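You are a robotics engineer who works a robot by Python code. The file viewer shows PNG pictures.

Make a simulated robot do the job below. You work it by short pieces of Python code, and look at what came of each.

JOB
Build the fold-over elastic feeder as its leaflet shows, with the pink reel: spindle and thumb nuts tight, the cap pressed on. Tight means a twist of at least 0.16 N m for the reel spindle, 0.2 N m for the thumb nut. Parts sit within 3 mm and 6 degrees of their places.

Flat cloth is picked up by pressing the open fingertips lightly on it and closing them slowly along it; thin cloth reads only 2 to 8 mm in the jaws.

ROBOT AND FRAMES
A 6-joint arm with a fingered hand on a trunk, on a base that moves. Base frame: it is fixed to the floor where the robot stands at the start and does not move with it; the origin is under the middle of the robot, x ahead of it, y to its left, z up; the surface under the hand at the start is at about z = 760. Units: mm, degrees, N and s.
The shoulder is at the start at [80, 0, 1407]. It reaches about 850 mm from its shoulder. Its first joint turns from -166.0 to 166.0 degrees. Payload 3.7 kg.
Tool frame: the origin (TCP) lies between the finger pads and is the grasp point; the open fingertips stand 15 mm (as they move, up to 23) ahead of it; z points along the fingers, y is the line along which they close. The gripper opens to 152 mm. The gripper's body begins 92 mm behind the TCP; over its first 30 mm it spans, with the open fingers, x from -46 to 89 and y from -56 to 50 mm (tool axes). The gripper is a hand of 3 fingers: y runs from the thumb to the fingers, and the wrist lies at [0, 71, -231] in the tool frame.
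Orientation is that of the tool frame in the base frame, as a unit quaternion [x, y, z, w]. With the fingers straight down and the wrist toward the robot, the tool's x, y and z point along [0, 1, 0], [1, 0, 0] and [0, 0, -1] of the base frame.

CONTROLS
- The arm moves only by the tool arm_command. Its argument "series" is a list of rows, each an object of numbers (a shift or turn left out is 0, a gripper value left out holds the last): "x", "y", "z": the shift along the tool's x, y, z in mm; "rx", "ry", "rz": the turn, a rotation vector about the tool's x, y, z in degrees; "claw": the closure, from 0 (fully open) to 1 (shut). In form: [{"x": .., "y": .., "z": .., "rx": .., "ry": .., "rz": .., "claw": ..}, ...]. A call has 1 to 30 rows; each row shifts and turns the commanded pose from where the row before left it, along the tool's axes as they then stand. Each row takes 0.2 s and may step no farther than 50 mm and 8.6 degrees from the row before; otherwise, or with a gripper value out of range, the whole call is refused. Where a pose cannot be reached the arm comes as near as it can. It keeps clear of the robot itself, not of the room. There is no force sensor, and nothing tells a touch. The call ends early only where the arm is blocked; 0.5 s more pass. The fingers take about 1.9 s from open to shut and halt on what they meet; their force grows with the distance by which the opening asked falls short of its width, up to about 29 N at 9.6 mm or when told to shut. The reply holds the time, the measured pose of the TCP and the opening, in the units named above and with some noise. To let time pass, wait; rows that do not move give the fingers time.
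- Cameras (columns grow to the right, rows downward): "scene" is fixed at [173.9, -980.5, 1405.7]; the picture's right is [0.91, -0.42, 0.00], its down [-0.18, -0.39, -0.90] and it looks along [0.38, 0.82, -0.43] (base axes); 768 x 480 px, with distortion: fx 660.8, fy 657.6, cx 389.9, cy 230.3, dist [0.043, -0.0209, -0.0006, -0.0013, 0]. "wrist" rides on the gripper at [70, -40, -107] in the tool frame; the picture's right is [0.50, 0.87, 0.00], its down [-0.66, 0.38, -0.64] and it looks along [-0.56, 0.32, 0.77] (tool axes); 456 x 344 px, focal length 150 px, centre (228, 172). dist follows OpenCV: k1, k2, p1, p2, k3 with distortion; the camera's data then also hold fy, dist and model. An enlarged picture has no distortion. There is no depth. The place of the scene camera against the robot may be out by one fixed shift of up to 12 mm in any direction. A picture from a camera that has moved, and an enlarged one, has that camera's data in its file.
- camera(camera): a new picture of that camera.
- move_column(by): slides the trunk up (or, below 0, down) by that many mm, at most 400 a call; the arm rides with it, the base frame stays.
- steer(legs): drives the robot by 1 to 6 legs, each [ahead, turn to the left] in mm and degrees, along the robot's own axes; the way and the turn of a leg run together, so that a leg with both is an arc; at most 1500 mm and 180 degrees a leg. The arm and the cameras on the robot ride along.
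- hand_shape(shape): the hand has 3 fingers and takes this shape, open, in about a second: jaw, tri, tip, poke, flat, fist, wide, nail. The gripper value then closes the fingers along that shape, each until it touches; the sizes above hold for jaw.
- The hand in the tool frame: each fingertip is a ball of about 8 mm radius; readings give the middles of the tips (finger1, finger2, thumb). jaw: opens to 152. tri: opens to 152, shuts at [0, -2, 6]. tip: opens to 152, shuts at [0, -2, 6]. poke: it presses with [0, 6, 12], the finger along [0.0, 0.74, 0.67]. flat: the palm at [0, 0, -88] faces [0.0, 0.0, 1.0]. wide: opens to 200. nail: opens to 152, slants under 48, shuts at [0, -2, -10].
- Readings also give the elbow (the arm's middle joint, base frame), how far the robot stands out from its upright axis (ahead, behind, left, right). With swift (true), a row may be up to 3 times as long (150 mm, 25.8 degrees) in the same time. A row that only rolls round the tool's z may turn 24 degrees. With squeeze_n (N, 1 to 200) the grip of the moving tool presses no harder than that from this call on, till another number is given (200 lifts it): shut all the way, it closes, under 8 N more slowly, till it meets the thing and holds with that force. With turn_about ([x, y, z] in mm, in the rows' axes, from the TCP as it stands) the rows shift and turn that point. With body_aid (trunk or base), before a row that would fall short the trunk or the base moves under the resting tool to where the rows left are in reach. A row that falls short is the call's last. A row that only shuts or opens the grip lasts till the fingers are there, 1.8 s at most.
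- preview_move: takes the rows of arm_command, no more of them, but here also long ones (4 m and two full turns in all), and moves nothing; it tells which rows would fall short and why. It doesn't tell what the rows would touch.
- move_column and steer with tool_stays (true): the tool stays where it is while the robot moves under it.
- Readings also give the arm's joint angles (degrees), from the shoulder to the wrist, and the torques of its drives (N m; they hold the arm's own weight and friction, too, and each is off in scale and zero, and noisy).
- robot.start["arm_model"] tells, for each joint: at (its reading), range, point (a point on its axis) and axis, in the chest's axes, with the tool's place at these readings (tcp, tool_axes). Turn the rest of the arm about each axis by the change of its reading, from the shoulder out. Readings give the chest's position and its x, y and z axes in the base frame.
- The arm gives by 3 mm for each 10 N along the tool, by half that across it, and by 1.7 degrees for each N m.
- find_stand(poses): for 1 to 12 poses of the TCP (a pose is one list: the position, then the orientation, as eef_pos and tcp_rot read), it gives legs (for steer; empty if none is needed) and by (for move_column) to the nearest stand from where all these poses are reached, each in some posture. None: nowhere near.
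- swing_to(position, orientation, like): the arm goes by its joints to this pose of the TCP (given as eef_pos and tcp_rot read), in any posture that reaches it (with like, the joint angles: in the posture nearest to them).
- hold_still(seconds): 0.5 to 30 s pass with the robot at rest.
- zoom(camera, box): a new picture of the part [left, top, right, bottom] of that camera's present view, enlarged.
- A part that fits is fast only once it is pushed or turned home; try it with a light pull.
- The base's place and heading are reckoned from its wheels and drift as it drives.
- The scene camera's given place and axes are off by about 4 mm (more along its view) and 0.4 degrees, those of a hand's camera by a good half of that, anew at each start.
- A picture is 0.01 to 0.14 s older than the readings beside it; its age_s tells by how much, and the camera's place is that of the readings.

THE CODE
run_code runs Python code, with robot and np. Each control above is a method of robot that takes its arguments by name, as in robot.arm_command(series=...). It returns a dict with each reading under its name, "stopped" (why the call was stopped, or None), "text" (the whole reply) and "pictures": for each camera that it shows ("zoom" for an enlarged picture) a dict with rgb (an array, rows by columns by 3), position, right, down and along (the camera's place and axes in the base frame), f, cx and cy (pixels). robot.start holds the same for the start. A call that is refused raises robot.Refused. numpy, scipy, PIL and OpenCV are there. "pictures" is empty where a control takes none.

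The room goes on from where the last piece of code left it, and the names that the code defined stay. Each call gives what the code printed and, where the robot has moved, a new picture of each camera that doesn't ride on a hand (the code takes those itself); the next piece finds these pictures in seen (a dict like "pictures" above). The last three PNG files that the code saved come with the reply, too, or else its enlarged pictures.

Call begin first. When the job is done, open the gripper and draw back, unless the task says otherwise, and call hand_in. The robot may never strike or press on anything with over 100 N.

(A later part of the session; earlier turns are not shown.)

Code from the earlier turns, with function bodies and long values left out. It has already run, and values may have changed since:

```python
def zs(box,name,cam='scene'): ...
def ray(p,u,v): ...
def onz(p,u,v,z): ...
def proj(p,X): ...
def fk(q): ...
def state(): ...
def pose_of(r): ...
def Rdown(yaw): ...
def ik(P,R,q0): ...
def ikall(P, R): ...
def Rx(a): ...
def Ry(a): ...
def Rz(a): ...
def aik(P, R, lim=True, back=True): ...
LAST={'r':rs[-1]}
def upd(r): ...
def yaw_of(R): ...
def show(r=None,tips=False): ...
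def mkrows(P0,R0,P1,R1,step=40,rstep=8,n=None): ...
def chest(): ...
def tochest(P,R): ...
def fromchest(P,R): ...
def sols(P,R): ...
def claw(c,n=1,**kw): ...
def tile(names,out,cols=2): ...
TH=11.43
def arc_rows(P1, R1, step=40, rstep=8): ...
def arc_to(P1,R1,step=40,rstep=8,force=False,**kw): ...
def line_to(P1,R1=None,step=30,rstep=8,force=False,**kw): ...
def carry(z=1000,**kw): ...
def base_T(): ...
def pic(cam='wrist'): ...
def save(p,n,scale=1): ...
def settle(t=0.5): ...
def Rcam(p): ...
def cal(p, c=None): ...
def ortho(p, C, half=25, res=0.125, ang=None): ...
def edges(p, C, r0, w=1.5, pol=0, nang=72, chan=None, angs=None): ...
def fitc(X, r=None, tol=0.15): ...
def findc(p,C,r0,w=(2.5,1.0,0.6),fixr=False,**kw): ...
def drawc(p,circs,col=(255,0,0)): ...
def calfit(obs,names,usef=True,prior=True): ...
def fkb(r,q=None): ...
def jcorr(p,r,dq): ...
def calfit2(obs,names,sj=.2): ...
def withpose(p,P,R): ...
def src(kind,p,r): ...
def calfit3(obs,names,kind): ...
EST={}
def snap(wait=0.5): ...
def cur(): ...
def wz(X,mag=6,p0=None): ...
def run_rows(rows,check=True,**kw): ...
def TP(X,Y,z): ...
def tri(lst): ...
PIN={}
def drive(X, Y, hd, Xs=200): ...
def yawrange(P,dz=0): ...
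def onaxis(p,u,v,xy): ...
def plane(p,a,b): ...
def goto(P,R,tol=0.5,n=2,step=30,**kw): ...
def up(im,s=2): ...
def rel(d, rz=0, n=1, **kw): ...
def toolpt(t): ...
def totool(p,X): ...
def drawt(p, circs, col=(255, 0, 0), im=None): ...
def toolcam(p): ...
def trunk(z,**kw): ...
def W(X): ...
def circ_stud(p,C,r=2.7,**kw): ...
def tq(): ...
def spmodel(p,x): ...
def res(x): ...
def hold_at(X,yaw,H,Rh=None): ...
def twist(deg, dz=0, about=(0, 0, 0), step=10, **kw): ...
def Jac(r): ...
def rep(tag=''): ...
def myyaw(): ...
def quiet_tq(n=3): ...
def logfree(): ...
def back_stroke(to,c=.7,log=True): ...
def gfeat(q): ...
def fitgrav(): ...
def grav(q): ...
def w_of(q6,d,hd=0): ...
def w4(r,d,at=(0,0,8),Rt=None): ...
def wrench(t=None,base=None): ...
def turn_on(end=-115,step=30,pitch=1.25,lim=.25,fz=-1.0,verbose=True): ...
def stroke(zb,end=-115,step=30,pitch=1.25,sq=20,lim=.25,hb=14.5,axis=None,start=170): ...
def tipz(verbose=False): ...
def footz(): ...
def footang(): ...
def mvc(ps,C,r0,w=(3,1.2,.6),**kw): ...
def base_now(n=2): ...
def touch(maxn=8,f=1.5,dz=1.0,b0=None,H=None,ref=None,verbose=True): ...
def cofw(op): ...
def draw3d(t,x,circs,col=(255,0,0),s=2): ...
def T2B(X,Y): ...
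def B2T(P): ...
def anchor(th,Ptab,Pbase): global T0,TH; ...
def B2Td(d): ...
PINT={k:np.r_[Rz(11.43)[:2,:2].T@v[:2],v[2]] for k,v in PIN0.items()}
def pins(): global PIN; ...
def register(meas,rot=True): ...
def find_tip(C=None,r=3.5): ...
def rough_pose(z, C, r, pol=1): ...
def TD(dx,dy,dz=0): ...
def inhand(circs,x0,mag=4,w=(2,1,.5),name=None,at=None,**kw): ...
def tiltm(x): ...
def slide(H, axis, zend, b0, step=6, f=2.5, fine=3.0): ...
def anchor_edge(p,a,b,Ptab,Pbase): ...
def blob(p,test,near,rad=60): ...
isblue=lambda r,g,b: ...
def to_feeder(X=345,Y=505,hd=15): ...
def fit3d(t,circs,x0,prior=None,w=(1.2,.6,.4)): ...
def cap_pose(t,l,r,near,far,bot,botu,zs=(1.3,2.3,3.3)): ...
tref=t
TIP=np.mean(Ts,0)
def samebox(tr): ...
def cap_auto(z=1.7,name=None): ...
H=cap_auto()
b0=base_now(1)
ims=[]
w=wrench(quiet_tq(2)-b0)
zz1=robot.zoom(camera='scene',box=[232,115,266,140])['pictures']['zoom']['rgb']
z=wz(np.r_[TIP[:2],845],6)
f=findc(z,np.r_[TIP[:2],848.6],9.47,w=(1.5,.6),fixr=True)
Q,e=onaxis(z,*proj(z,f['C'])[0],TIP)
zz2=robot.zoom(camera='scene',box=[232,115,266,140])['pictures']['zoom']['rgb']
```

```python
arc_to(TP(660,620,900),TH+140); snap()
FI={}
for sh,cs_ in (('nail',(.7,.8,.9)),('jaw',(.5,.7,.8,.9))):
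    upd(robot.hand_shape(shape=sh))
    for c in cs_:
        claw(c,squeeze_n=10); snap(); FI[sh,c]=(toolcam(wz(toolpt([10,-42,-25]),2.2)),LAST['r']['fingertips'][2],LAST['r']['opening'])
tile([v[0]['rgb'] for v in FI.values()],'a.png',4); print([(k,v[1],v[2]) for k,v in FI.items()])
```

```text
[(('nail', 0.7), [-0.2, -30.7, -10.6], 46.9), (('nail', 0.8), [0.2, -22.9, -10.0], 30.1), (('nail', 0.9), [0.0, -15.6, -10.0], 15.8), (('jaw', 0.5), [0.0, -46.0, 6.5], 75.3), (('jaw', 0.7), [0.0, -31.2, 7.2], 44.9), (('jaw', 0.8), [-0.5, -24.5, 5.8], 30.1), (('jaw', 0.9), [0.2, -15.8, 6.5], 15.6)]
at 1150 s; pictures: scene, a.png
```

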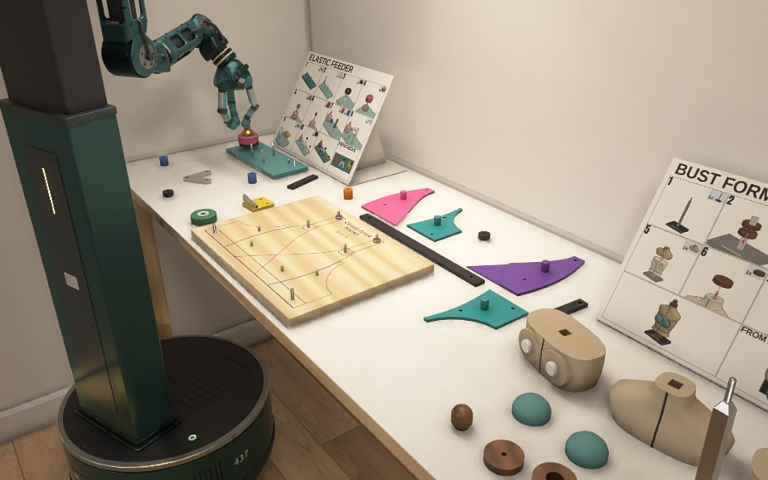

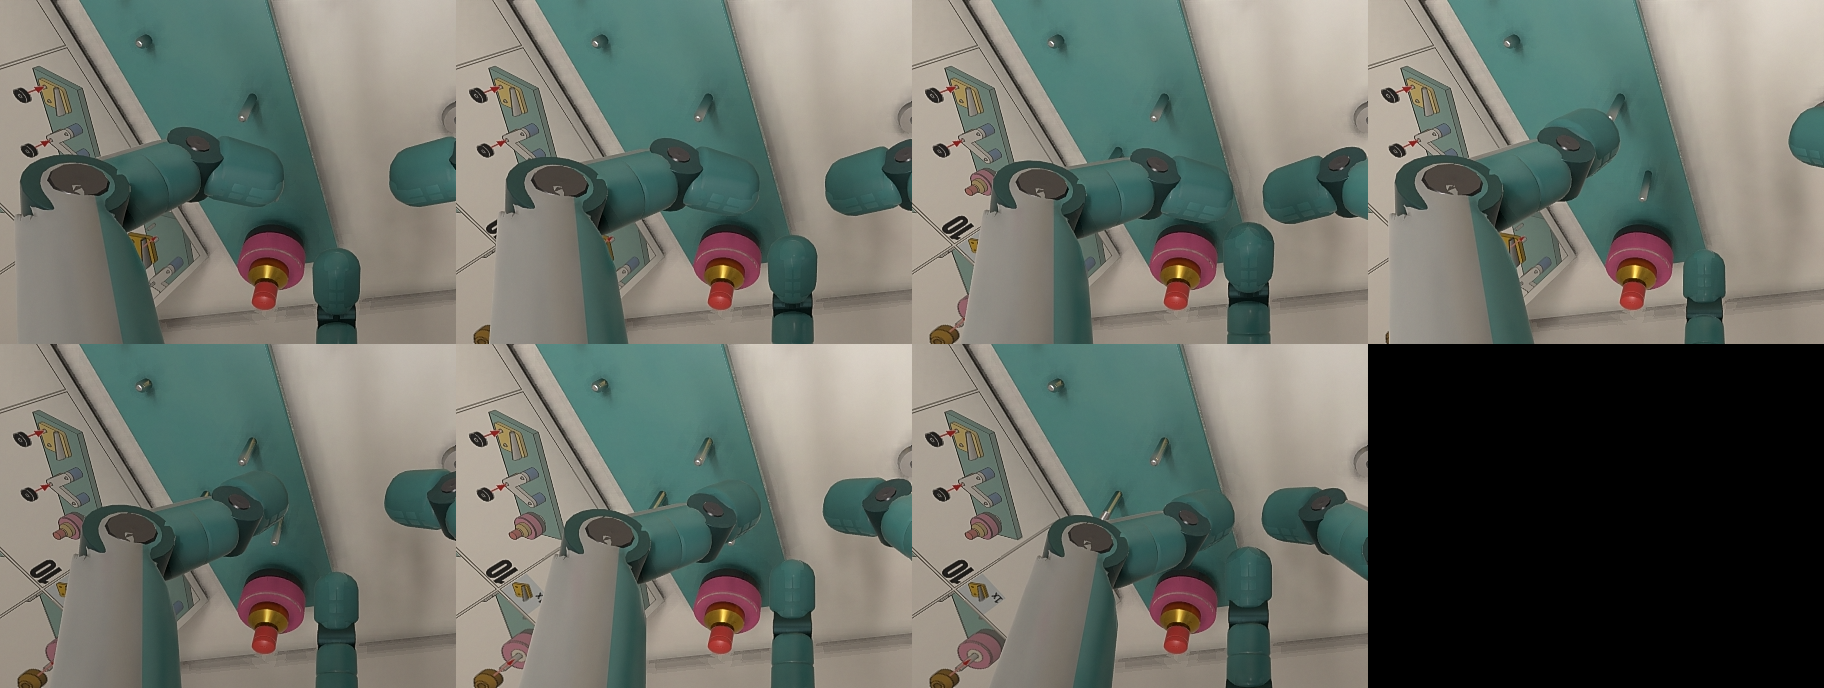

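```python
JP={('nail',.7):((78,179),(198,143)),('nail',.8):((104,179),(220,153)),('nail',.9):((127,183),(244,162)),('jaw',.5):((83,178),(201,139)),('jaw',.7):((133,183),(237,157)),('jaw',.8):((157,186),(256,163)),('jaw',.9):((177,192),(274,170))}
FM={'jaw':[],'nail':[]}
for k,(a,b_) in JP.items():
    t=FI[k][0]; out=[]
    for uv,xo_ in ((a,11),(b_,9.5)):
        o,d=ray(t,*uv); Q=o+d*(xo_-o[0])/d[0]; out+= [-Q[1],Q[2]]
    tip=FI[k][1]; FM[k[0]].append([FI[k][2]]+out+[-tip[1],tip[2]]); print(k,np.array(FM[k[0]][-1]))
def hand_spheres(sh,op):
    A=np.array(sorted(FM[sh])); v=[np.polyval(np.polyfit(A[:,0],A[:,i],1),op) for i in range(1,7)]
    pts=[((40,-88),11.5),((v[0],v[1]),11.5),((v[2],v[3]),10),((v[4],v[5]),9.5)]; S=[]
    for ang in (30,150,270):
        e=np.array([np.cos(np.radians(ang)),np.sin(np.radians(ang)),0])
        for (a,ra),(b,rb) in zip(pts[:-1],pts[1:]):
            for s in np.linspace(0,1,8): S.append(np.r_[e*(a[0]+(b[0]-a[0])*s)+[0,0,a[1]+(b[1]-a[1])*s],ra+(rb-ra)*s])
    S+=[[0,0,-135,50],[70,-40,-115,24],[0,35,-185,45],[0,71,-231,58]]
    return np.array(S)
def clearance(PT,yaw,sh,op,obst,R=None):
    # PT in table frame; obst: name -> (X,Y,r,ztop)
    S=hand_spheres(sh,op); R=Rdown(yaw) if R is None else R; C=np.array(PT)+R.apply(S[:,:3]); out={}
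    for n,(X,Y,r,zt) in obst.items():
        dr=np.hypot(C[:,0]-X,C[:,1]-Y)-r; dz=C[:,2]-zt
        d=np.where((dr>0)&(dz>0),np.hypot(dr,dz),np.maximum(dr,dz))-S[:,3]; out[n]=d.min()
    Xl=822+(773-C[:,1])*.055; d=((Xl+(C[:,2]-763)*.55)-C[:,0])*.876-S[:,3]; ok=(C[:,1]>360)&(C[:,1]<800)
    if ok.any(): out['leaflet']=d[ok].min()
    k=min(out,key=out.get); return round(out[k],1),k
T=PINT
OB={'pink':(*T['stud'][:2],28,816),'brass':(*T['stud'][:2],17,832),'cap':(*T['stud'][:2],9.5,853),'A':(*T['pinA'][:2],3,812),'B':(*T['pinB'][:2],3,812),'C':(*T['pinC'][:2],3,817),'D':(*T['pinD'][:2],3,788),'E':(*T['studE'][:2],3,794)}
RL={k+'r':(*T['pin'+k][:2],11.3,799.5) for k in 'ABC'}
for k in 'ABC':
    ob={n:v for n,v in {**OB,**RL}.items() if n not in (k,k+'r')}
    print(k,[(y,*clearance(np.r_[T['pin'+k][:2],795],y,'jaw',36,ob)) for y in range(50,181,15)])
    print('   ',yawrange(np.r_[PIN['pin'+k][:2],795]),yawrange(np.r_[PIN['pin'+k][:2],865]))
```

```text
('nail', 0.7) [ 46.9    67.951 -49.042  53.061 -16.927  30.7   -10.6  ]
('nail', 0.8) [ 30.1    64.376 -46.378  46.4   -16.961  22.9   -10.   ]
('nail', 0.9) [ 15.8    60.388 -44.992  39.003 -16.036  15.6   -10.   ]
('jaw', 0.5) [ 75.3    67.428 -48.282  52.976 -14.305  46.      6.5  ]
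('jaw', 0.7) [ 44.9    59.44  -44.304  41.486 -15.107  31.2     7.2  ]
('jaw', 0.8) [ 30.1    55.045 -42.342  35.477 -13.715  24.5     5.8  ]
('jaw', 0.9) [ 15.6    50.701 -41.736  29.344 -13.04   15.8     6.5  ]
A [(50, np.float64(8.9), 'Cr'), (65, np.float64(15.5), 'Br'), (80, np.float64(9.5), 'Br'), (95, np.float64(7.7), 'B'), (110, np.float64(-0.1), 'pink'), (125, np.float64(-5.0), 'pink'), (140, np.float64(-4.3), 'pink'), (155, np.float64(1.4), 'pink'), (170, np.float64(8.9), 'Cr')]
    [(-180, -160), (-145, 175)] [(-180, -160), (-145, -30), (85, 175)]
B [(50, np.float64(11.5), 'Ar'), (65, np.float64(12.8), 'Cr'), (80, np.float64(5.8), 'C'), (95, np.float64(1.0), 'C'), (110, np.float64(6.7), 'Cr'), (125, np.float64(13.5), 'Cr'), (140, np.float64(9.5), 'Ar'), (155, np.float64(7.7), 'A'), (170, np.float64(11.5), 'Ar')]
    [(-180, -170), (-160, 175)] [(-180, -170), (-155, -45), (80, 175)]
C [(50, np.float64(6.7), 'Br'), (65, np.float64(10.4), 'Ar'), (80, np.float64(5.0), 'Ar'), (95, np.float64(4.4), 'Ar'), (110, np.float64(8.9), 'Ar'), (125, np.float64(12.8), 'Br'), (140, np.float64(6.2), 'Br'), (155, np.float64(3.7), 'B'), (170, np.float64(6.7), 'Br')]
    [(-180, -170), (-155, -45), (80, 175)] [(-180, -170), (-155, -25), (60, 175)]
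at 1150 s; pictures: none, as the robot has not moved
```

```python
def pick_roller(C,yaw,ztop=783.7,dz=-4.5):
    claw(cofw(42),squeeze_n=10)
    arc_to(np.r_[C[:2],835],TH+yaw); snap(); C=np.r_[C[:2],ztop]
    z=wz(C,6); f=findc(z,C,11.4,w=(4,1.5,.6)); Cs=[f['C']]
    goto(np.r_[f['C'][:2],805],TH+yaw,step=15)
    z=wz(f['C'],6); f=findc(z,f['C'],11.4,w=(1.5,.6)); f2=findc(z,f['C'],3.63,w=(1,.5),pol=1); Cs.append(f['C']); print('roller',B2T(Cs[0]),B2T(Cs[1]),f['r'],f2['r'],f['n'],f2['n'])
    C=np.mean(Cs,0)
    goto(np.r_[C[:2],ztop+dz],TH+yaw,step=10)
    x0=inhand(RCIRC,np.r_[totool(EST['p'],C),0,0],mag=6); print('expected',totool(EST['p'],C))
    claw(1,squeeze_n=5); settle(.5); claw(1,squeeze_n=12); snap()
    rel([0,0,6],n=2); snap(); x=inhand(RCIRC,np.r_[0,.5,x0[2],0,0],mag=6,name='a.png'); return x
RCIRC=[(11.43,0,0),(3.65,0,1)]
x=pick_roller(PIN['blue2'],125,dz=-2.5)
settle(4); snap(); x=inhand(RCIRC,x,mag=6,name='a.png')
```

```text
goto err [ 0.009 -1.035 -0.374] 0.43 deg
roller [644.87  530.862 783.7  ] [645.062 530.915 783.7  ] 11.441795097084404 3.6522400436014717 72 72
goto err [ 0.658 -1.403 -0.778] 0.24 deg
  in hand [-0.182  1.757 -3.214 -0.298 -0.229] 237 240 op 42.4
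expected [-0.652  1.396 -3.283]
  in hand [-0.275 -0.369 -4.476 -0.144  0.503] 235 240 op 21.1
  in hand [-0.223 -0.438 -4.451 -0.392  0.169] 233 240 op 21.2
at 1167 s; pictures: scene, a.png
```

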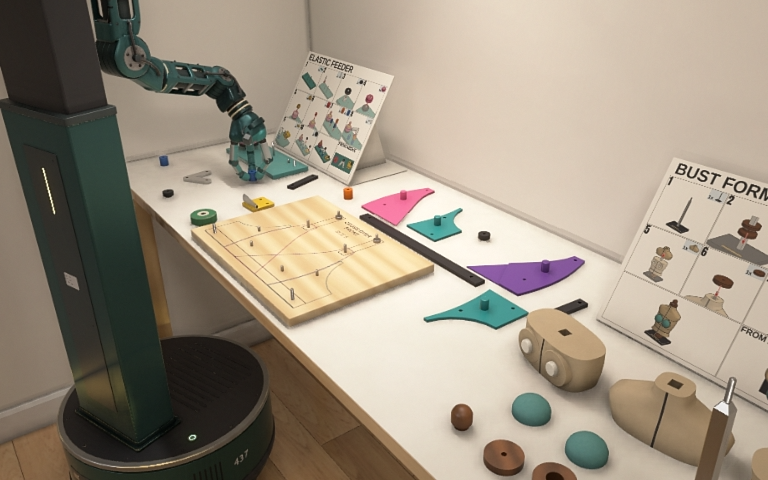

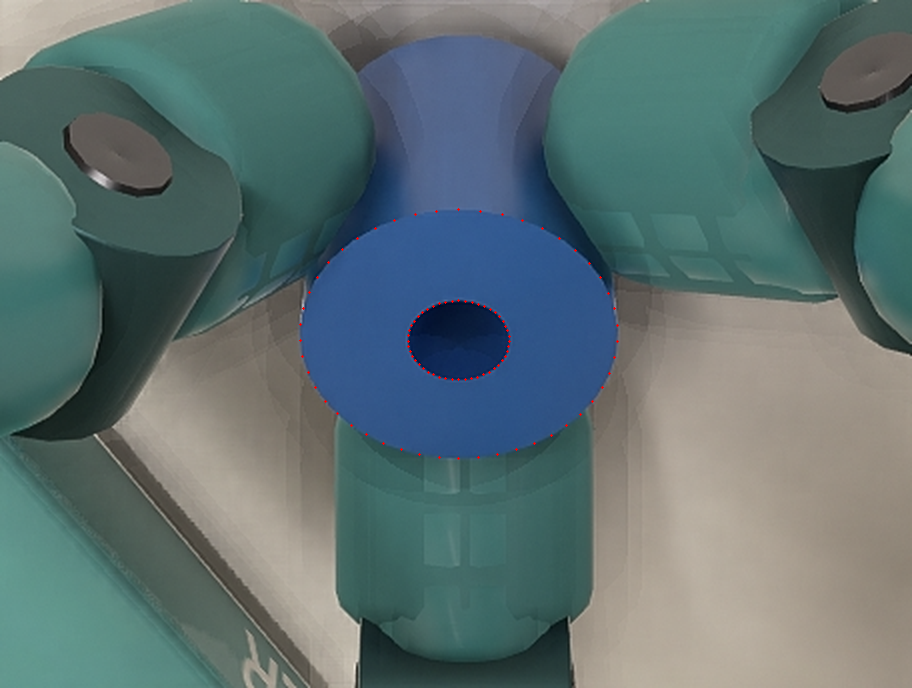

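```python
RCIRC2=RCIRC+[(11.43,24,0,[(-30,30)])]
x=inhand(RCIRC2,x,mag=6,w=(.8,.5,.4))
rel([0,0,80],n=5); snap(0)
b=PINT['pinB']; ims=[]; PS=[]
for d,yaw in (([0,22,862],150),([18,12,862],110),([0,0,868],125)):
    arc_to(TP(b[0]+d[0],b[1]+d[1],d[2]),TH+yaw,step=20,rstep=6); snap(); z=wz(PIN['pinB'],6); PS.append(z)
    u,v=proj(z,PIN['pinB'])[0]; im=drawc(z,[(PIN['pinB'],1.5),(np.r_[PIN['pinB'][:2],775.3],3)]); u,v=int(u),int(v)
    ims.append(up(np.ascontiguousarray(im[max(v-110,0):v+50,u-60:u+60]),4))
tile(ims,'a.png',3)
```

```text
in hand [-0.222 -0.44  -4.453 -0.419  0.193] 255 261 op 21.2
at 1175 s; pictures: scene, a.png
```

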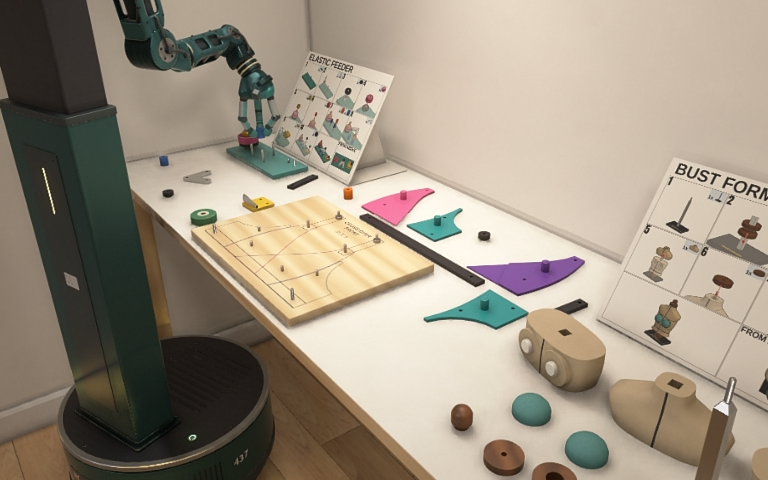

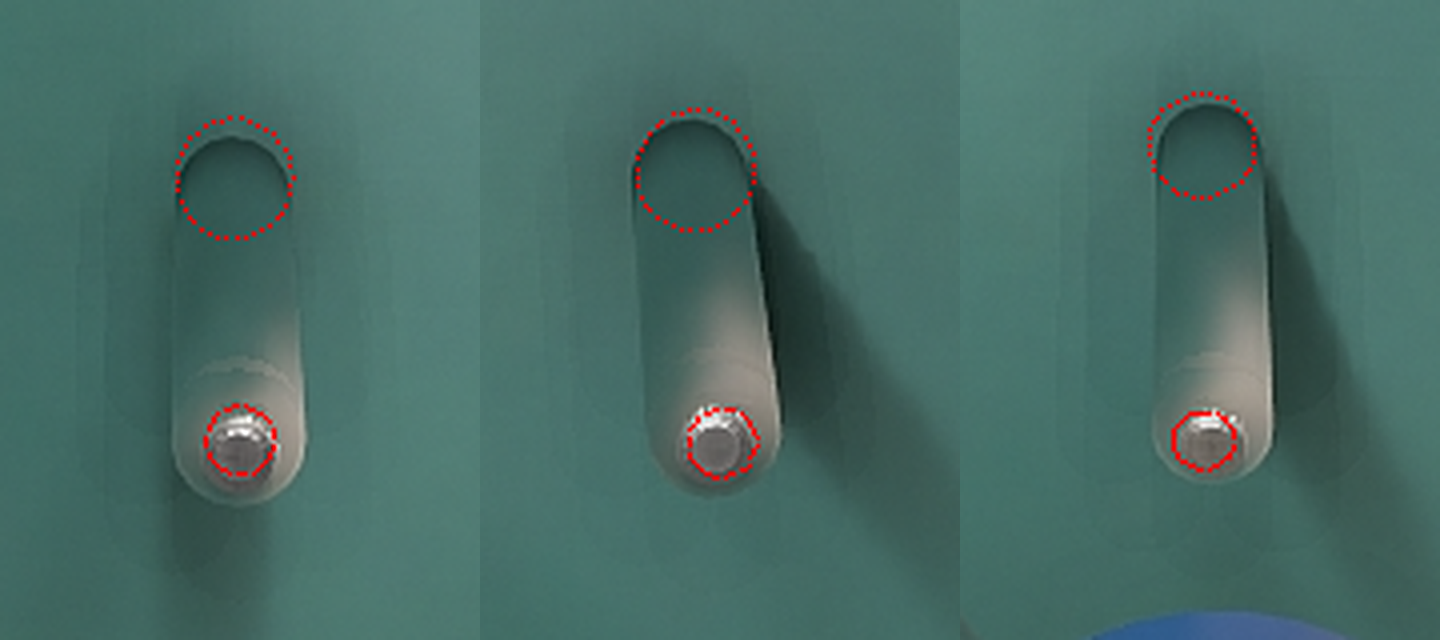

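```python
def put_roller(pin,yaw,x,op=36):
    x=inhand(RCIRC2,x,mag=6,w=(1.2,.6,.4)); Rh=tiltm(x); H=x[:3]+Rh@[0,0,24]
    goto(*hold_at(pin+[0,0,12],yaw,H,Rh),step=15,n=2)
    x=inhand(RCIRC2,x,mag=6,w=(1.2,.6,.4)); Rh=tiltm(x); H=x[:3]+Rh@[0,0,24]
    goto(*hold_at(pin+[0,0,2.5],yaw,H,Rh),step=5,n=3,tol=.6)
    b0=base_now(1)
    hit,_=touch(6,f=1.5,dz=2,b0=b0,H=H,ref=pin)
    if hit: return False,b0,H
    ok=slide(H,pin,775.4,b0)
    if ok and toolpt(H)[2]<777.5:
        claw(cofw(op),squeeze_n=10); snap(); x2=inhand(RCIRC,x,mag=6,name='a.png'); print('top',toolpt(x2[:3])-np.r_[pin[:2],0])
        rel([0,0,80],n=6); snap(); return True,b0,H
    return False,b0,H
ok,b0,H=put_roller(PIN['pinB']+TD(0,.25),125,x); print(ok)
zz=zs([220,115,310,185],'s.png')
```

```text
in hand [-0.166 -0.22  -4.269  0.1   -0.349] 258 260 op 20.6
goto err [0.727 0.118 0.035] 0.34 deg
  in hand [-0.142 -0.247 -4.315  0.104 -0.351] 257 259 op 20.6
goto err [-0.107 -0.547 -0.756] 0.31 deg
   down 0 [ 0.199 -0.058 -0.266] [ 0.017 -0.035 -0.276  0.023]
   down 1 [ 0.637 -0.836 -2.506] [ 0.933 -0.06  -0.14  -0.017]
   down 2 [ 0.679  0.279 -4.067] [ 0.366 -0.082  0.229 -0.004]
   down 3 [ 1.346 -0.128 -5.961] [ 1.802 -0.549 -0.477 -0.004]
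   down 4 [ 0.597 -0.473 -8.238] [ 0.856 -0.268 -0.737  0.007]
   down 5 [  0.839   0.071 -10.473] [ 0.409 -0.119 -0.202 -0.005]
   slide [ 1.374  0.583 19.15 ] [ 1.808  0.029  0.039 -0.027]
   slide [ 0.532 -0.044 13.223] [ 0.445  0.014 -0.296  0.013]
   slide [-0.248  0.406  7.084] [-0.039  0.034  0.038  0.001]
   slide [ 0.603 -0.471  3.496] [-0.062 -0.049 -0.242  0.005]
   down 0 [ 0.529 -0.511  3.457] [-0.042 -0.017 -0.202  0.008]
   down 1 [ 0.217 -0.582  1.558] [-0.081  0.054  0.185  0.001]
   down 2 [ 0.098 -0.853  1.115] [ 0.03  -0.024 -0.229  0.013]
   down 3 [ 0.126 -0.118  0.397] [ 0.133  0.065 -1.574  0.015]
  in hand [ 0.24  -0.207 -4.773  0.336 -0.31 ] 183 206 op 36.3
top [  0.068  -0.322 800.093]
True
at 1203 s; pictures: scene, a.png, s.png
```

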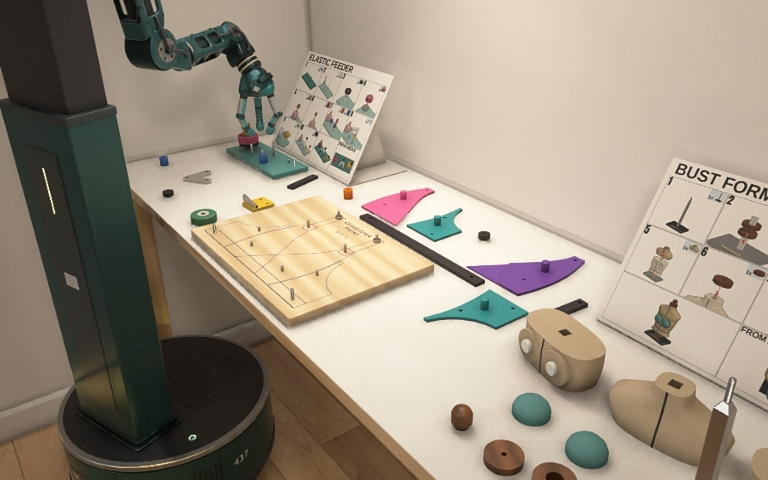

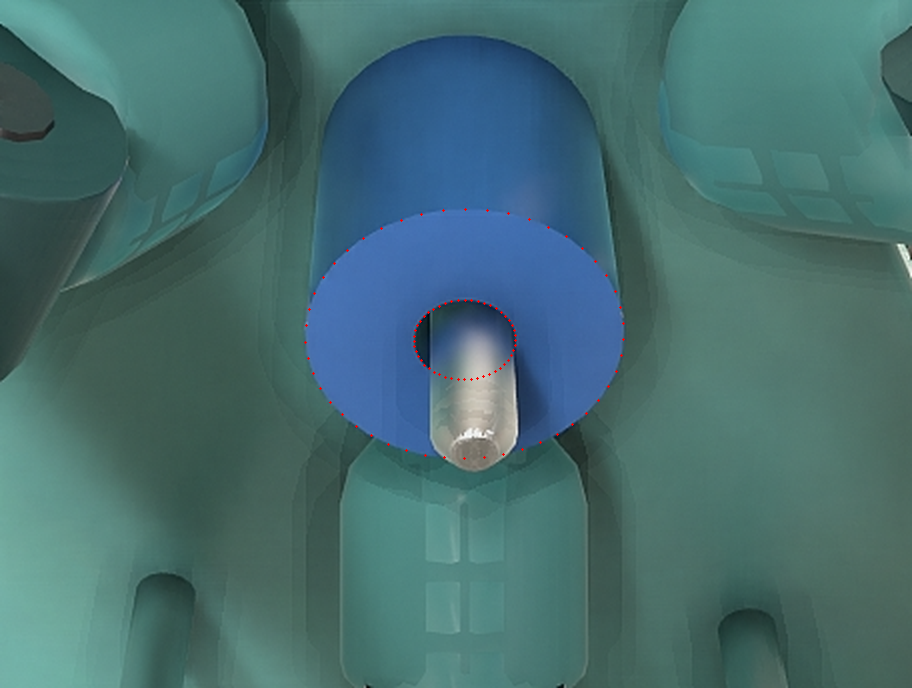

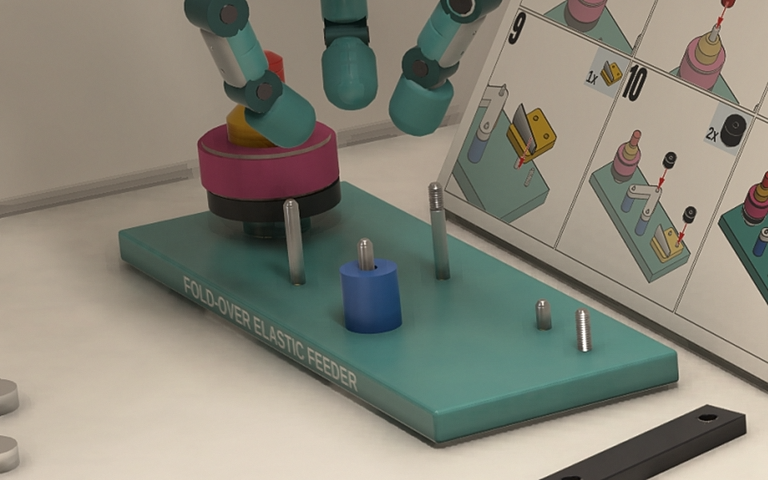

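```python
arc_to(TP(610,660,890),TH+165); arc_to(TP(530,770,870),TH+175); p0=snap()
C=onz(p0,*blob(p0,isblue,TP(510,794,780)),778); print(B2T(C), yawrange(np.r_[C[:2],781]))
z=wz(C,6); f=findc(z,np.r_[C[:2],783.7],11.4,w=(4,1.5,.6)); print(B2T(f['C']),f['r'],f['n'])
x=pick_roller(f['C'],178,dz=-2.5)
```

```text
[508.232 796.645 778.   ] [(-180, -115), (-105, 175)]
[507.048 799.103 783.7  ] 11.459012969857145 70
goto err [ 0.323 -0.257 -0.456] 0.22 deg
roller [506.288 799.554 783.7  ] [507.264 799.583 783.7  ] 11.433367907868641 3.646698221074967 71 72
goto err [-0.631  0.709  0.696] 0.17 deg
  in hand [ 1.151 -0.75  -2.067 -0.094 -0.152] 234 240 op 42.1
expected [ 0.83  -0.457 -1.804]
  in hand [ 0.599 -1.305 -3.224 -0.322  0.826] 233 239 op 18.7
at 1218 s; pictures: scene, a.png
```

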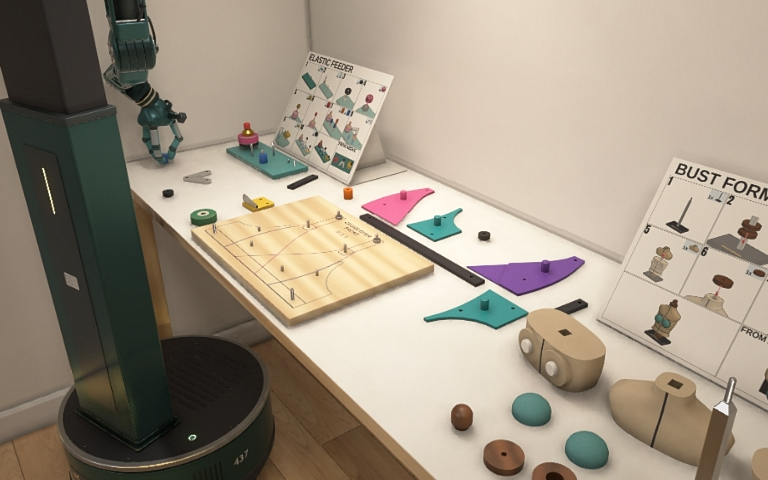

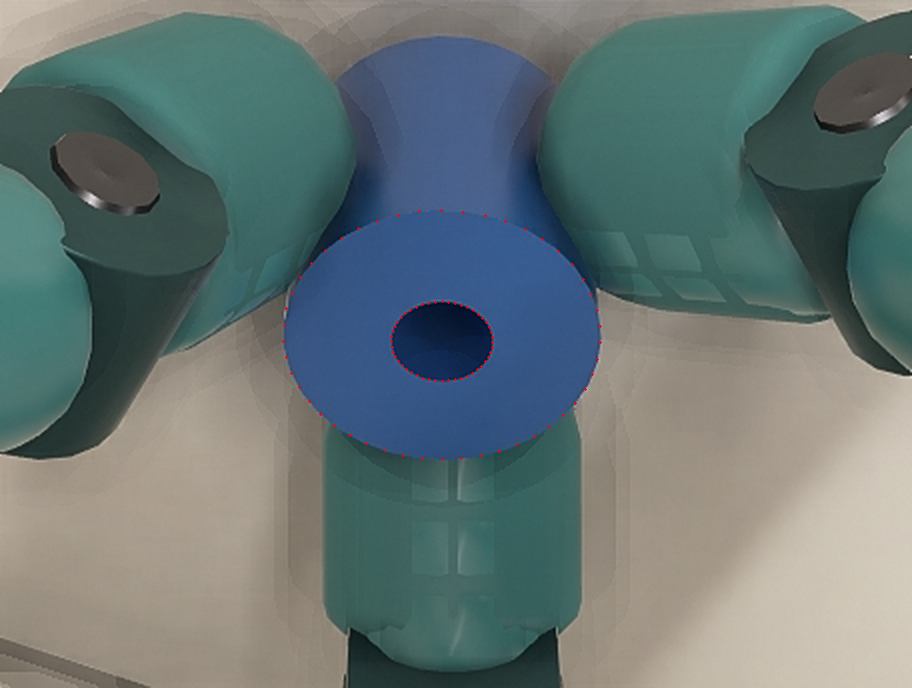

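```python
def pinview(name,views,ztop=None,r=1.5):
    b=PINT[name]; ims=[]; out=[]
    for d,yaw in views:
        arc_to(TP(b[0]+d[0],b[1]+d[1],d[2]),TH+yaw,step=20,rstep=6); snap(); z=wz(PIN[name],6); out.append(z)
        u,v=proj(z,PIN[name])[0]; im=drawc(z,[(PIN[name],r),(np.r_[PIN[name][:2],775.3],3)]); u,v=int(u),int(v)
        ims.append(up(np.ascontiguousarray(im[max(v-110,0):v+50,max(u-60,0):u+60]),4))
    tile(ims,'a.png',3); return out
print([clearance(np.r_[T['pinA'][:2],z],178,'jaw',36,{n:v for n,v in {**OB,'Br':RL['Br']}.items() if n!='A'}) for z in (795,810,830,850)])
rel([0,0,90],n=6); snap(0); arc_to(TP(640,690,878),TH+170,step=25)
PS=pinview('pinA',(([0,5,878],150),([-10,12,878],178),([0,0,868],178)))
```

```text
[(np.float64(16.3), 'C'), (np.float64(20.1), 'pink'), (np.float64(24.2), 'pink'), (np.float64(33.3), 'pink')]
at 1227 s; pictures: scene, a.png
```

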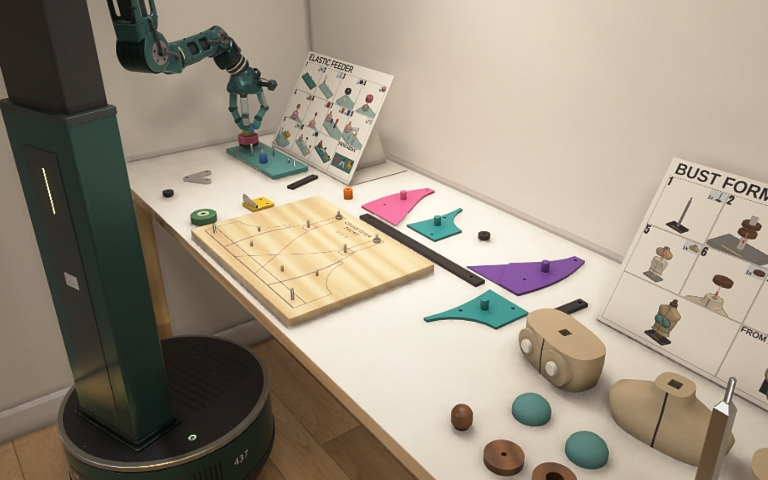

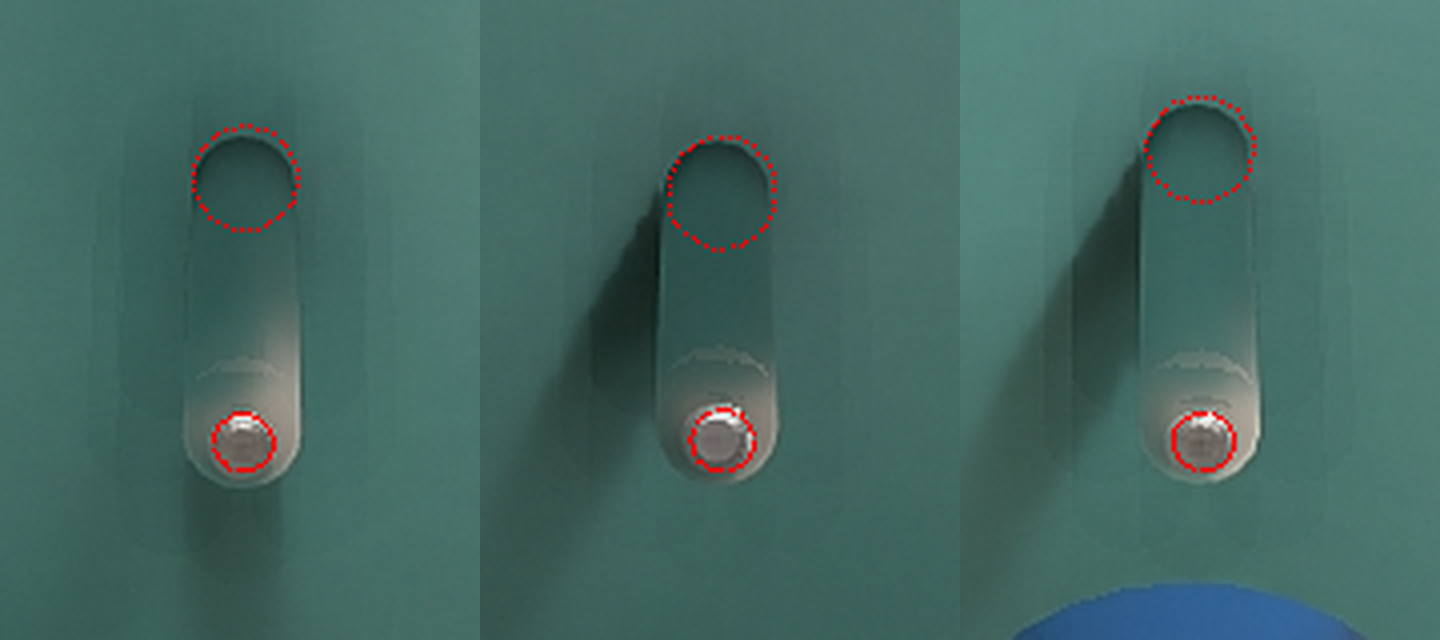

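```python
ok,b0,H=put_roller(PIN['pinA']+TD(.1,.1),178,x); print(ok)
zz=zs([220,115,310,185],'s.png')
if ok:
    arc_to(TP(680,520,900),TH+130); arc_to(TP(760,330,880),TH+100); p0=snap(); save(up(p0['rgb']),'a.png')
```

```text
in hand [ 0.476 -1.515 -3.021 -0.074 -0.054] 254 258 op 18.0
goto err [ 0.463 -0.814  0.062] 0.27 deg
  in hand [ 0.302 -1.701 -3.335 -0.473  0.996] 256 261 op 19.2
goto err [-0.076  0.313  0.445] 0.20 deg
   down 0 [-0.074 -0.886  0.535] [-0.038 -0.042  0.189 -0.015]
   down 1 [ 0.108 -0.952 -0.954] [ 0.032 -0.085 -0.409  0.013]
   down 2 [-0.735 -0.697 -3.011] [-0.018 -0.12   0.11  -0.017]
   down 3 [-0.582 -1.074 -5.155] [-0.064 -0.07  -0.037  0.015]
   down 4 [-0.083 -0.526 -6.757] [-0.626 -1.295 -0.303  0.026]
   down 5 [-0.264 -0.756 -8.6  ] [-0.302 -0.739  0.045  0.016]
   slide [-0.258 -0.819 21.395] [-0.687 -2.101 -0.288  0.016]
   slide [-0.212 -1.016 14.59 ] [-0.127 -0.644 -0.172  0.006]
   slide [-0.333 -0.154  7.952] [-0.058 -0.17  -0.382 -0.01 ]
   slide [-0.021 -0.254  4.692] [-0.114 -0.028  0.204 -0.003]
   slide [-0.494  0.367  2.541] [-0.347  0.059 -0.193 -0.001]
   down 0 [-0.624  0.6    0.37 ] [-0.119  0.045 -0.17  -0.004]
   down 1 [-0.871  0.019  0.607] [ 0.204  0.02  -1.72  -0.014]
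  in hand [ 0.546 -1.805 -4.097 -0.66   0.765] 161 223 op 37.0
top [ -1.02    0.393 800.717]
True
at 1256 s; pictures: scene, s.png, a.png
```

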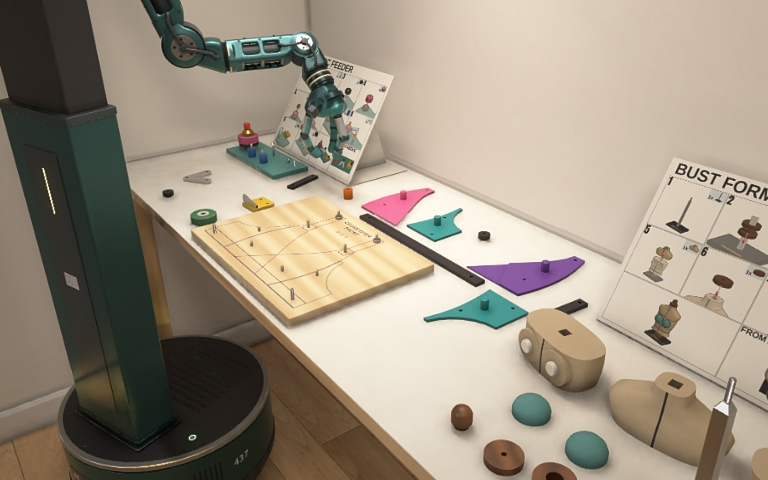

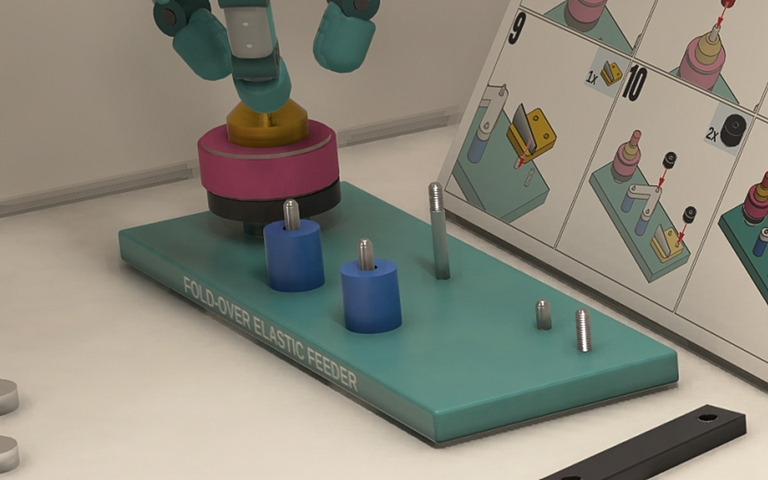

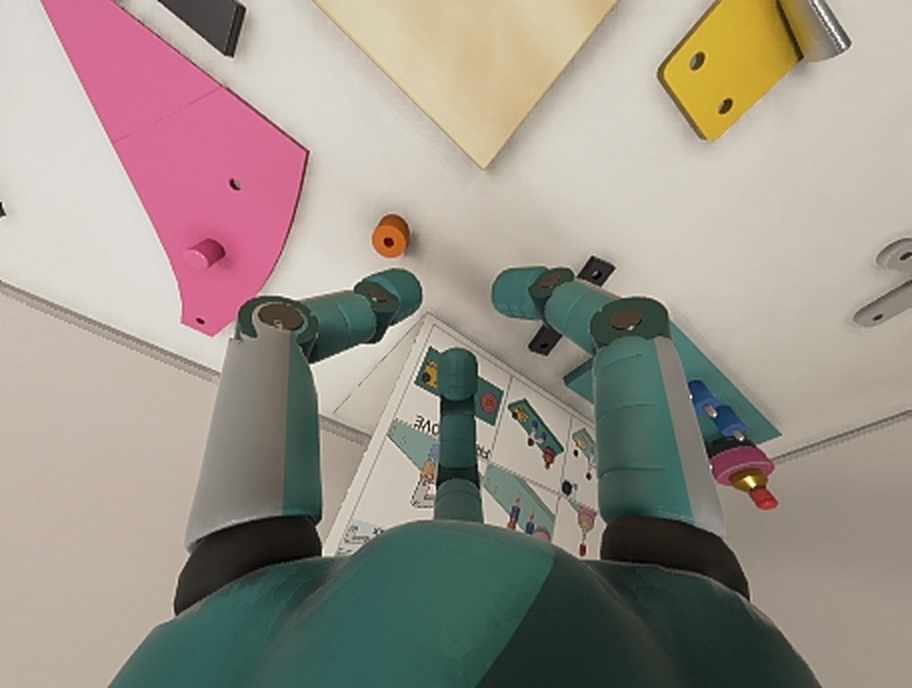

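```python
C=onz(p0,194,121,783.7); zA=wz(C,6); print(B2T(C))
claw(cofw(42)); arc_to(np.r_[C[:2],850],TH+110); trunk(1405,tool_stays=True)
print(yawrange(np.r_[C[:2],781]),[clearance(np.r_[B2T(C)[:2],z],110,'jaw',42,OB) for z in (781,835)])
arc_to(np.r_[C[:2],815],TH+125); snap(); zB=wz(C,6)
OC,Or=mvc([zA,zB],C,11.4,w=(2,1,.5))
assert abs(OC[2]-783.7)<2.5
x=pick_roller(OC,110,dz=-2.5)
```

```text
[787.087 290.75  783.7  ]
[(-180, -115), (50, 140), (155, 175)] [(np.float64(193.8), 'E'), (np.float64(208.6), 'E')]
  circle [718.513 473.85  782.768] T [787.757 291.385 782.768] r [11.521 11.538] n [np.int64(70), np.int64(63)] e [0.326 0.326]
goto err [-0.355 -0.919 -0.82 ] 0.45 deg
roller [787.411 290.626 783.7  ] [786.794 290.49  783.7  ] 11.43967308703489 3.6430778484131094 65 72
goto err [-1.089 -0.21  -0.989] 0.12 deg
  in hand [-1.128  0.154 -2.931 -0.01  -0.115] 233 239 op 42.7
expected [-1.014 -0.45  -3.488]
  in hand [ 1.62  -1.297 -3.426 -0.213 -0.141] 229 229 op 19.4
at 1272 s; pictures: scene, a.png
```

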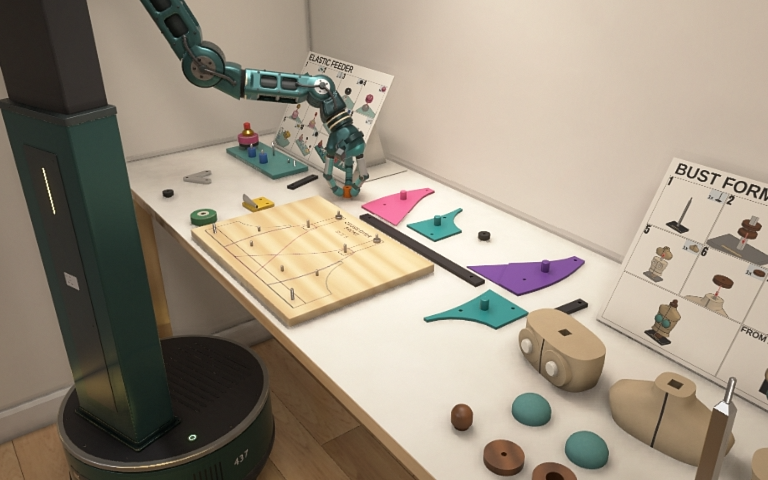

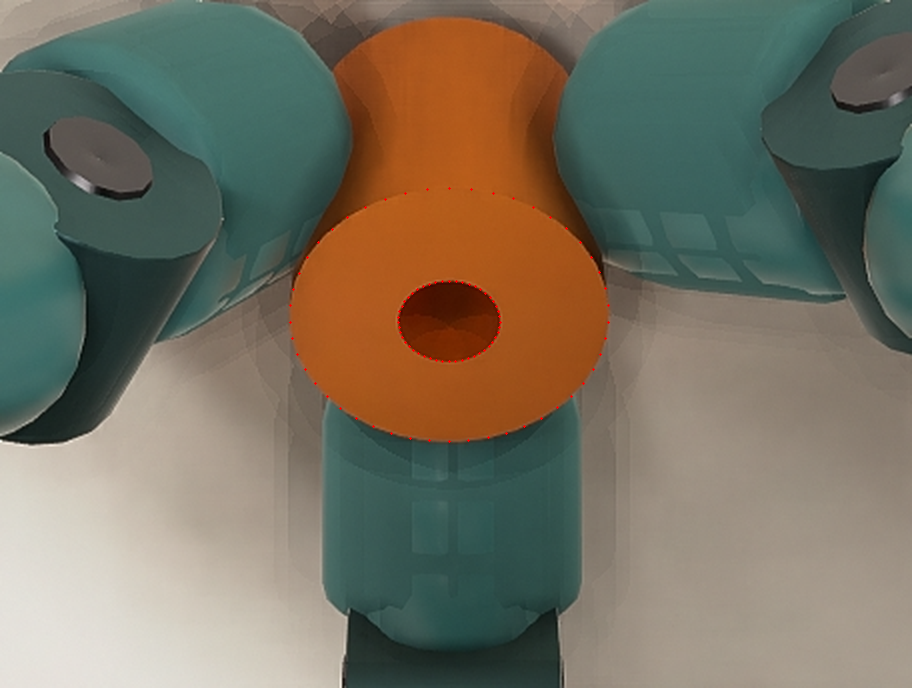

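```python
rel([0,0,60],n=4); trunk(1450); snap(0); arc_to(TP(740,480,885),TH+120,step=25)
PS=pinview('pinC',(([0,15,875],150),([5,10,875],100),([0,0,875],125)),r=2.2)
Cs=[]
for z in PS:
    f=findc(z,PIN['pinC'],2.2,w=(1,.5),fixr=True); print(f['C']-PIN['pinC'],f['r'],f['n']); Cs.append(f['C'])
```

```text
[0.11  0.252 0.   ] 2.7390133026917582 41
[-0.79   0.141  0.   ] 2.8495685077713118 49
[-0.259  0.488  0.   ] 1.9716916770770667 66
at 1285 s; pictures: scene, a.png
```

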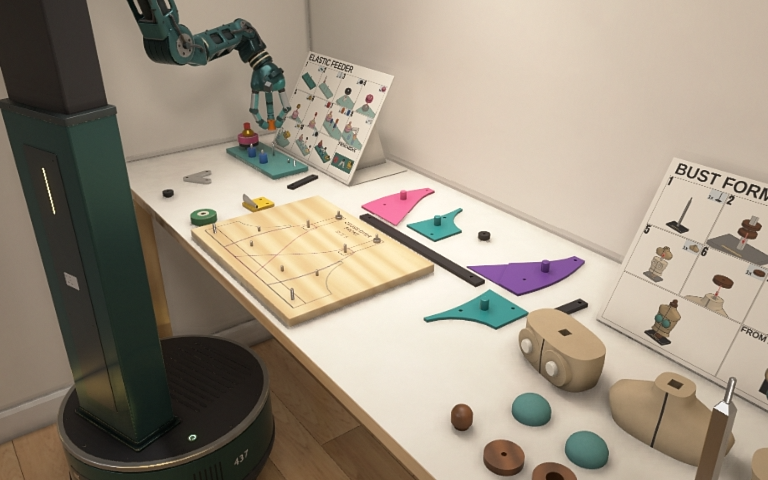

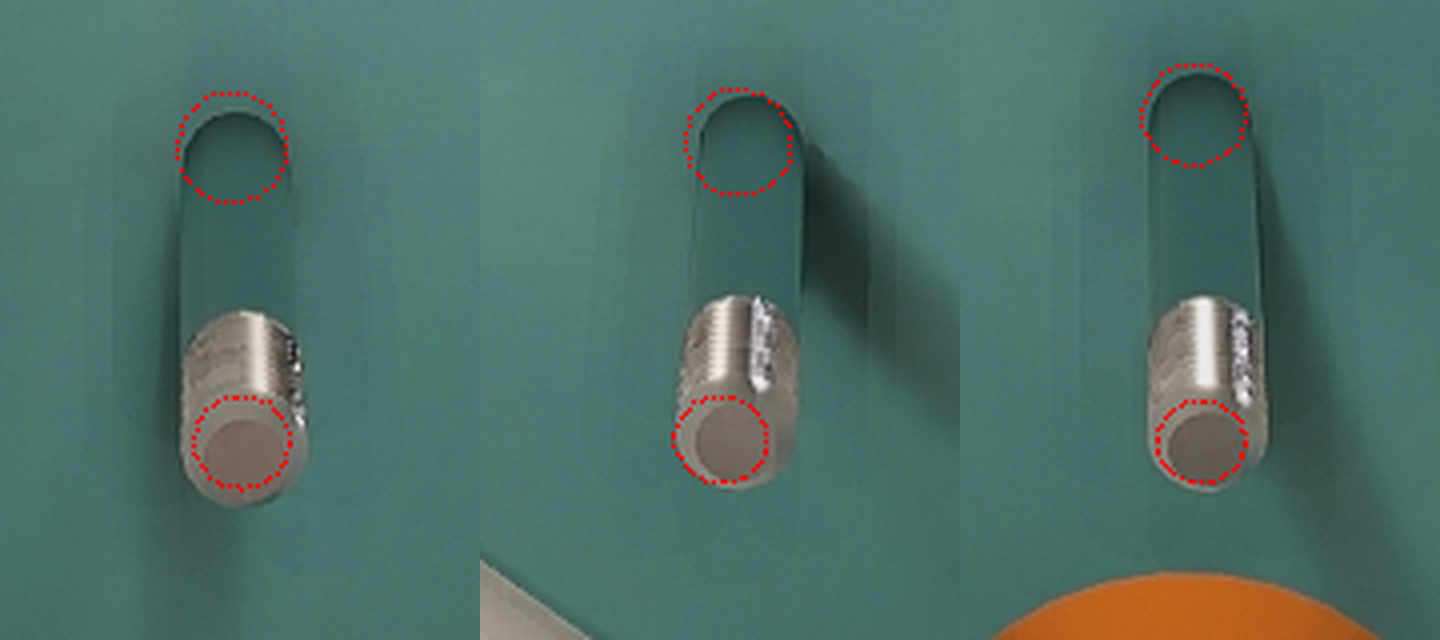

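```python
def flat_top(z,C,r=1.95):
    best=None
    for dx,dy in ((0,0),(.5,0),(-.5,0),(0,.5),(0,-.5),(.5,.5),(-.5,.5),(.5,-.5),(-.5,-.5)):
        f=findc(z,np.array(C)+[dx,dy,0],r,w=(.5,.3),fixr=True)
        if f and abs(f['r']-r)<.18 and (best is None or f['n']>best['n']): best=f
    return best
Cs=[]
for z in PS:
    f=flat_top(z,PIN['pinC']); print(f['C']-PIN['pinC'],f['r'],f['n']); Cs.append(f['C'])
PC=np.mean(Cs,0)
ok,b0,H=put_roller(PC,125,x); print(ok)
zz=zs([220,115,310,185],'s.png')
```

```text
[-0.366  0.768  0.   ] 1.941159327093364 71
[-0.521  0.523  0.   ] 1.977257091248037 64
[-0.213  0.465  0.   ] 1.9465889933464875 72
  in hand [ 1.565 -1.337 -4.117 -0.387  0.091] 246 250 op 21.2
goto err [ 0.128 -0.542 -0.021] 0.25 deg
  in hand [ 1.387 -1.214 -3.98   0.01   0.86 ] 251 254 op 20.8
goto err [-0.     0.543 -0.505] 0.07 deg
   down 0 [ 0.433 -0.198  0.618] [-0.083 -0.121  0.101  0.006]
   down 1 [-0.176 -0.024 -2.151] [-0.125 -0.032 -0.151 -0.002]
   down 2 [-0.4   -0.871 -4.133] [-0.105 -0.074  0.144  0.008]
   down 3 [ 0.261 -0.369 -6.062] [ 0.001 -0.168 -0.072 -0.004]
   down 4 [ 0.061 -1.043 -8.116] [-0.042 -0.148 -0.072  0.008]
   down 5 [-0.061 -0.474 -9.944] [-0.058 -0.05   0.157  0.018]
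   slide [ 0.16  -1.543 24.173] [ 0.106 -0.212  0.033  0.025]
   slide [ 0.005 -0.668 18.83 ] [ 0.009 -0.117 -0.172  0.002]
   slide [-0.091  0.245 13.607] [-0.052  0.111  0.138 -0.006]
   slide [-0.822 -0.435  6.753] [ 0.051 -0.138 -0.095  0.016]
   slide [-0.674  0.124  2.779] [-0.055 -0.056  0.313 -0.009]
   down 0 [-0.552 -0.738  1.619] [-0.012 -0.036 -0.377  0.008]
   down 1 [-0.567  0.161  1.367] [-0.103 -0.01   0.105  0.004]
   down 2 [ 0.595 -0.205  0.681] [ 0.402 -0.356 -0.985  0.022]
   down 3 [ 0.481 -0.006  0.296] [ 0.3   -0.233 -2.319  0.015]
  in hand [ 1.339 -1.037 -5.665 -0.076  0.706] 193 213 op 35.6
top [  0.338  -0.378 800.175]
True
at 1315 s; pictures: scene, a.png, s.png
```

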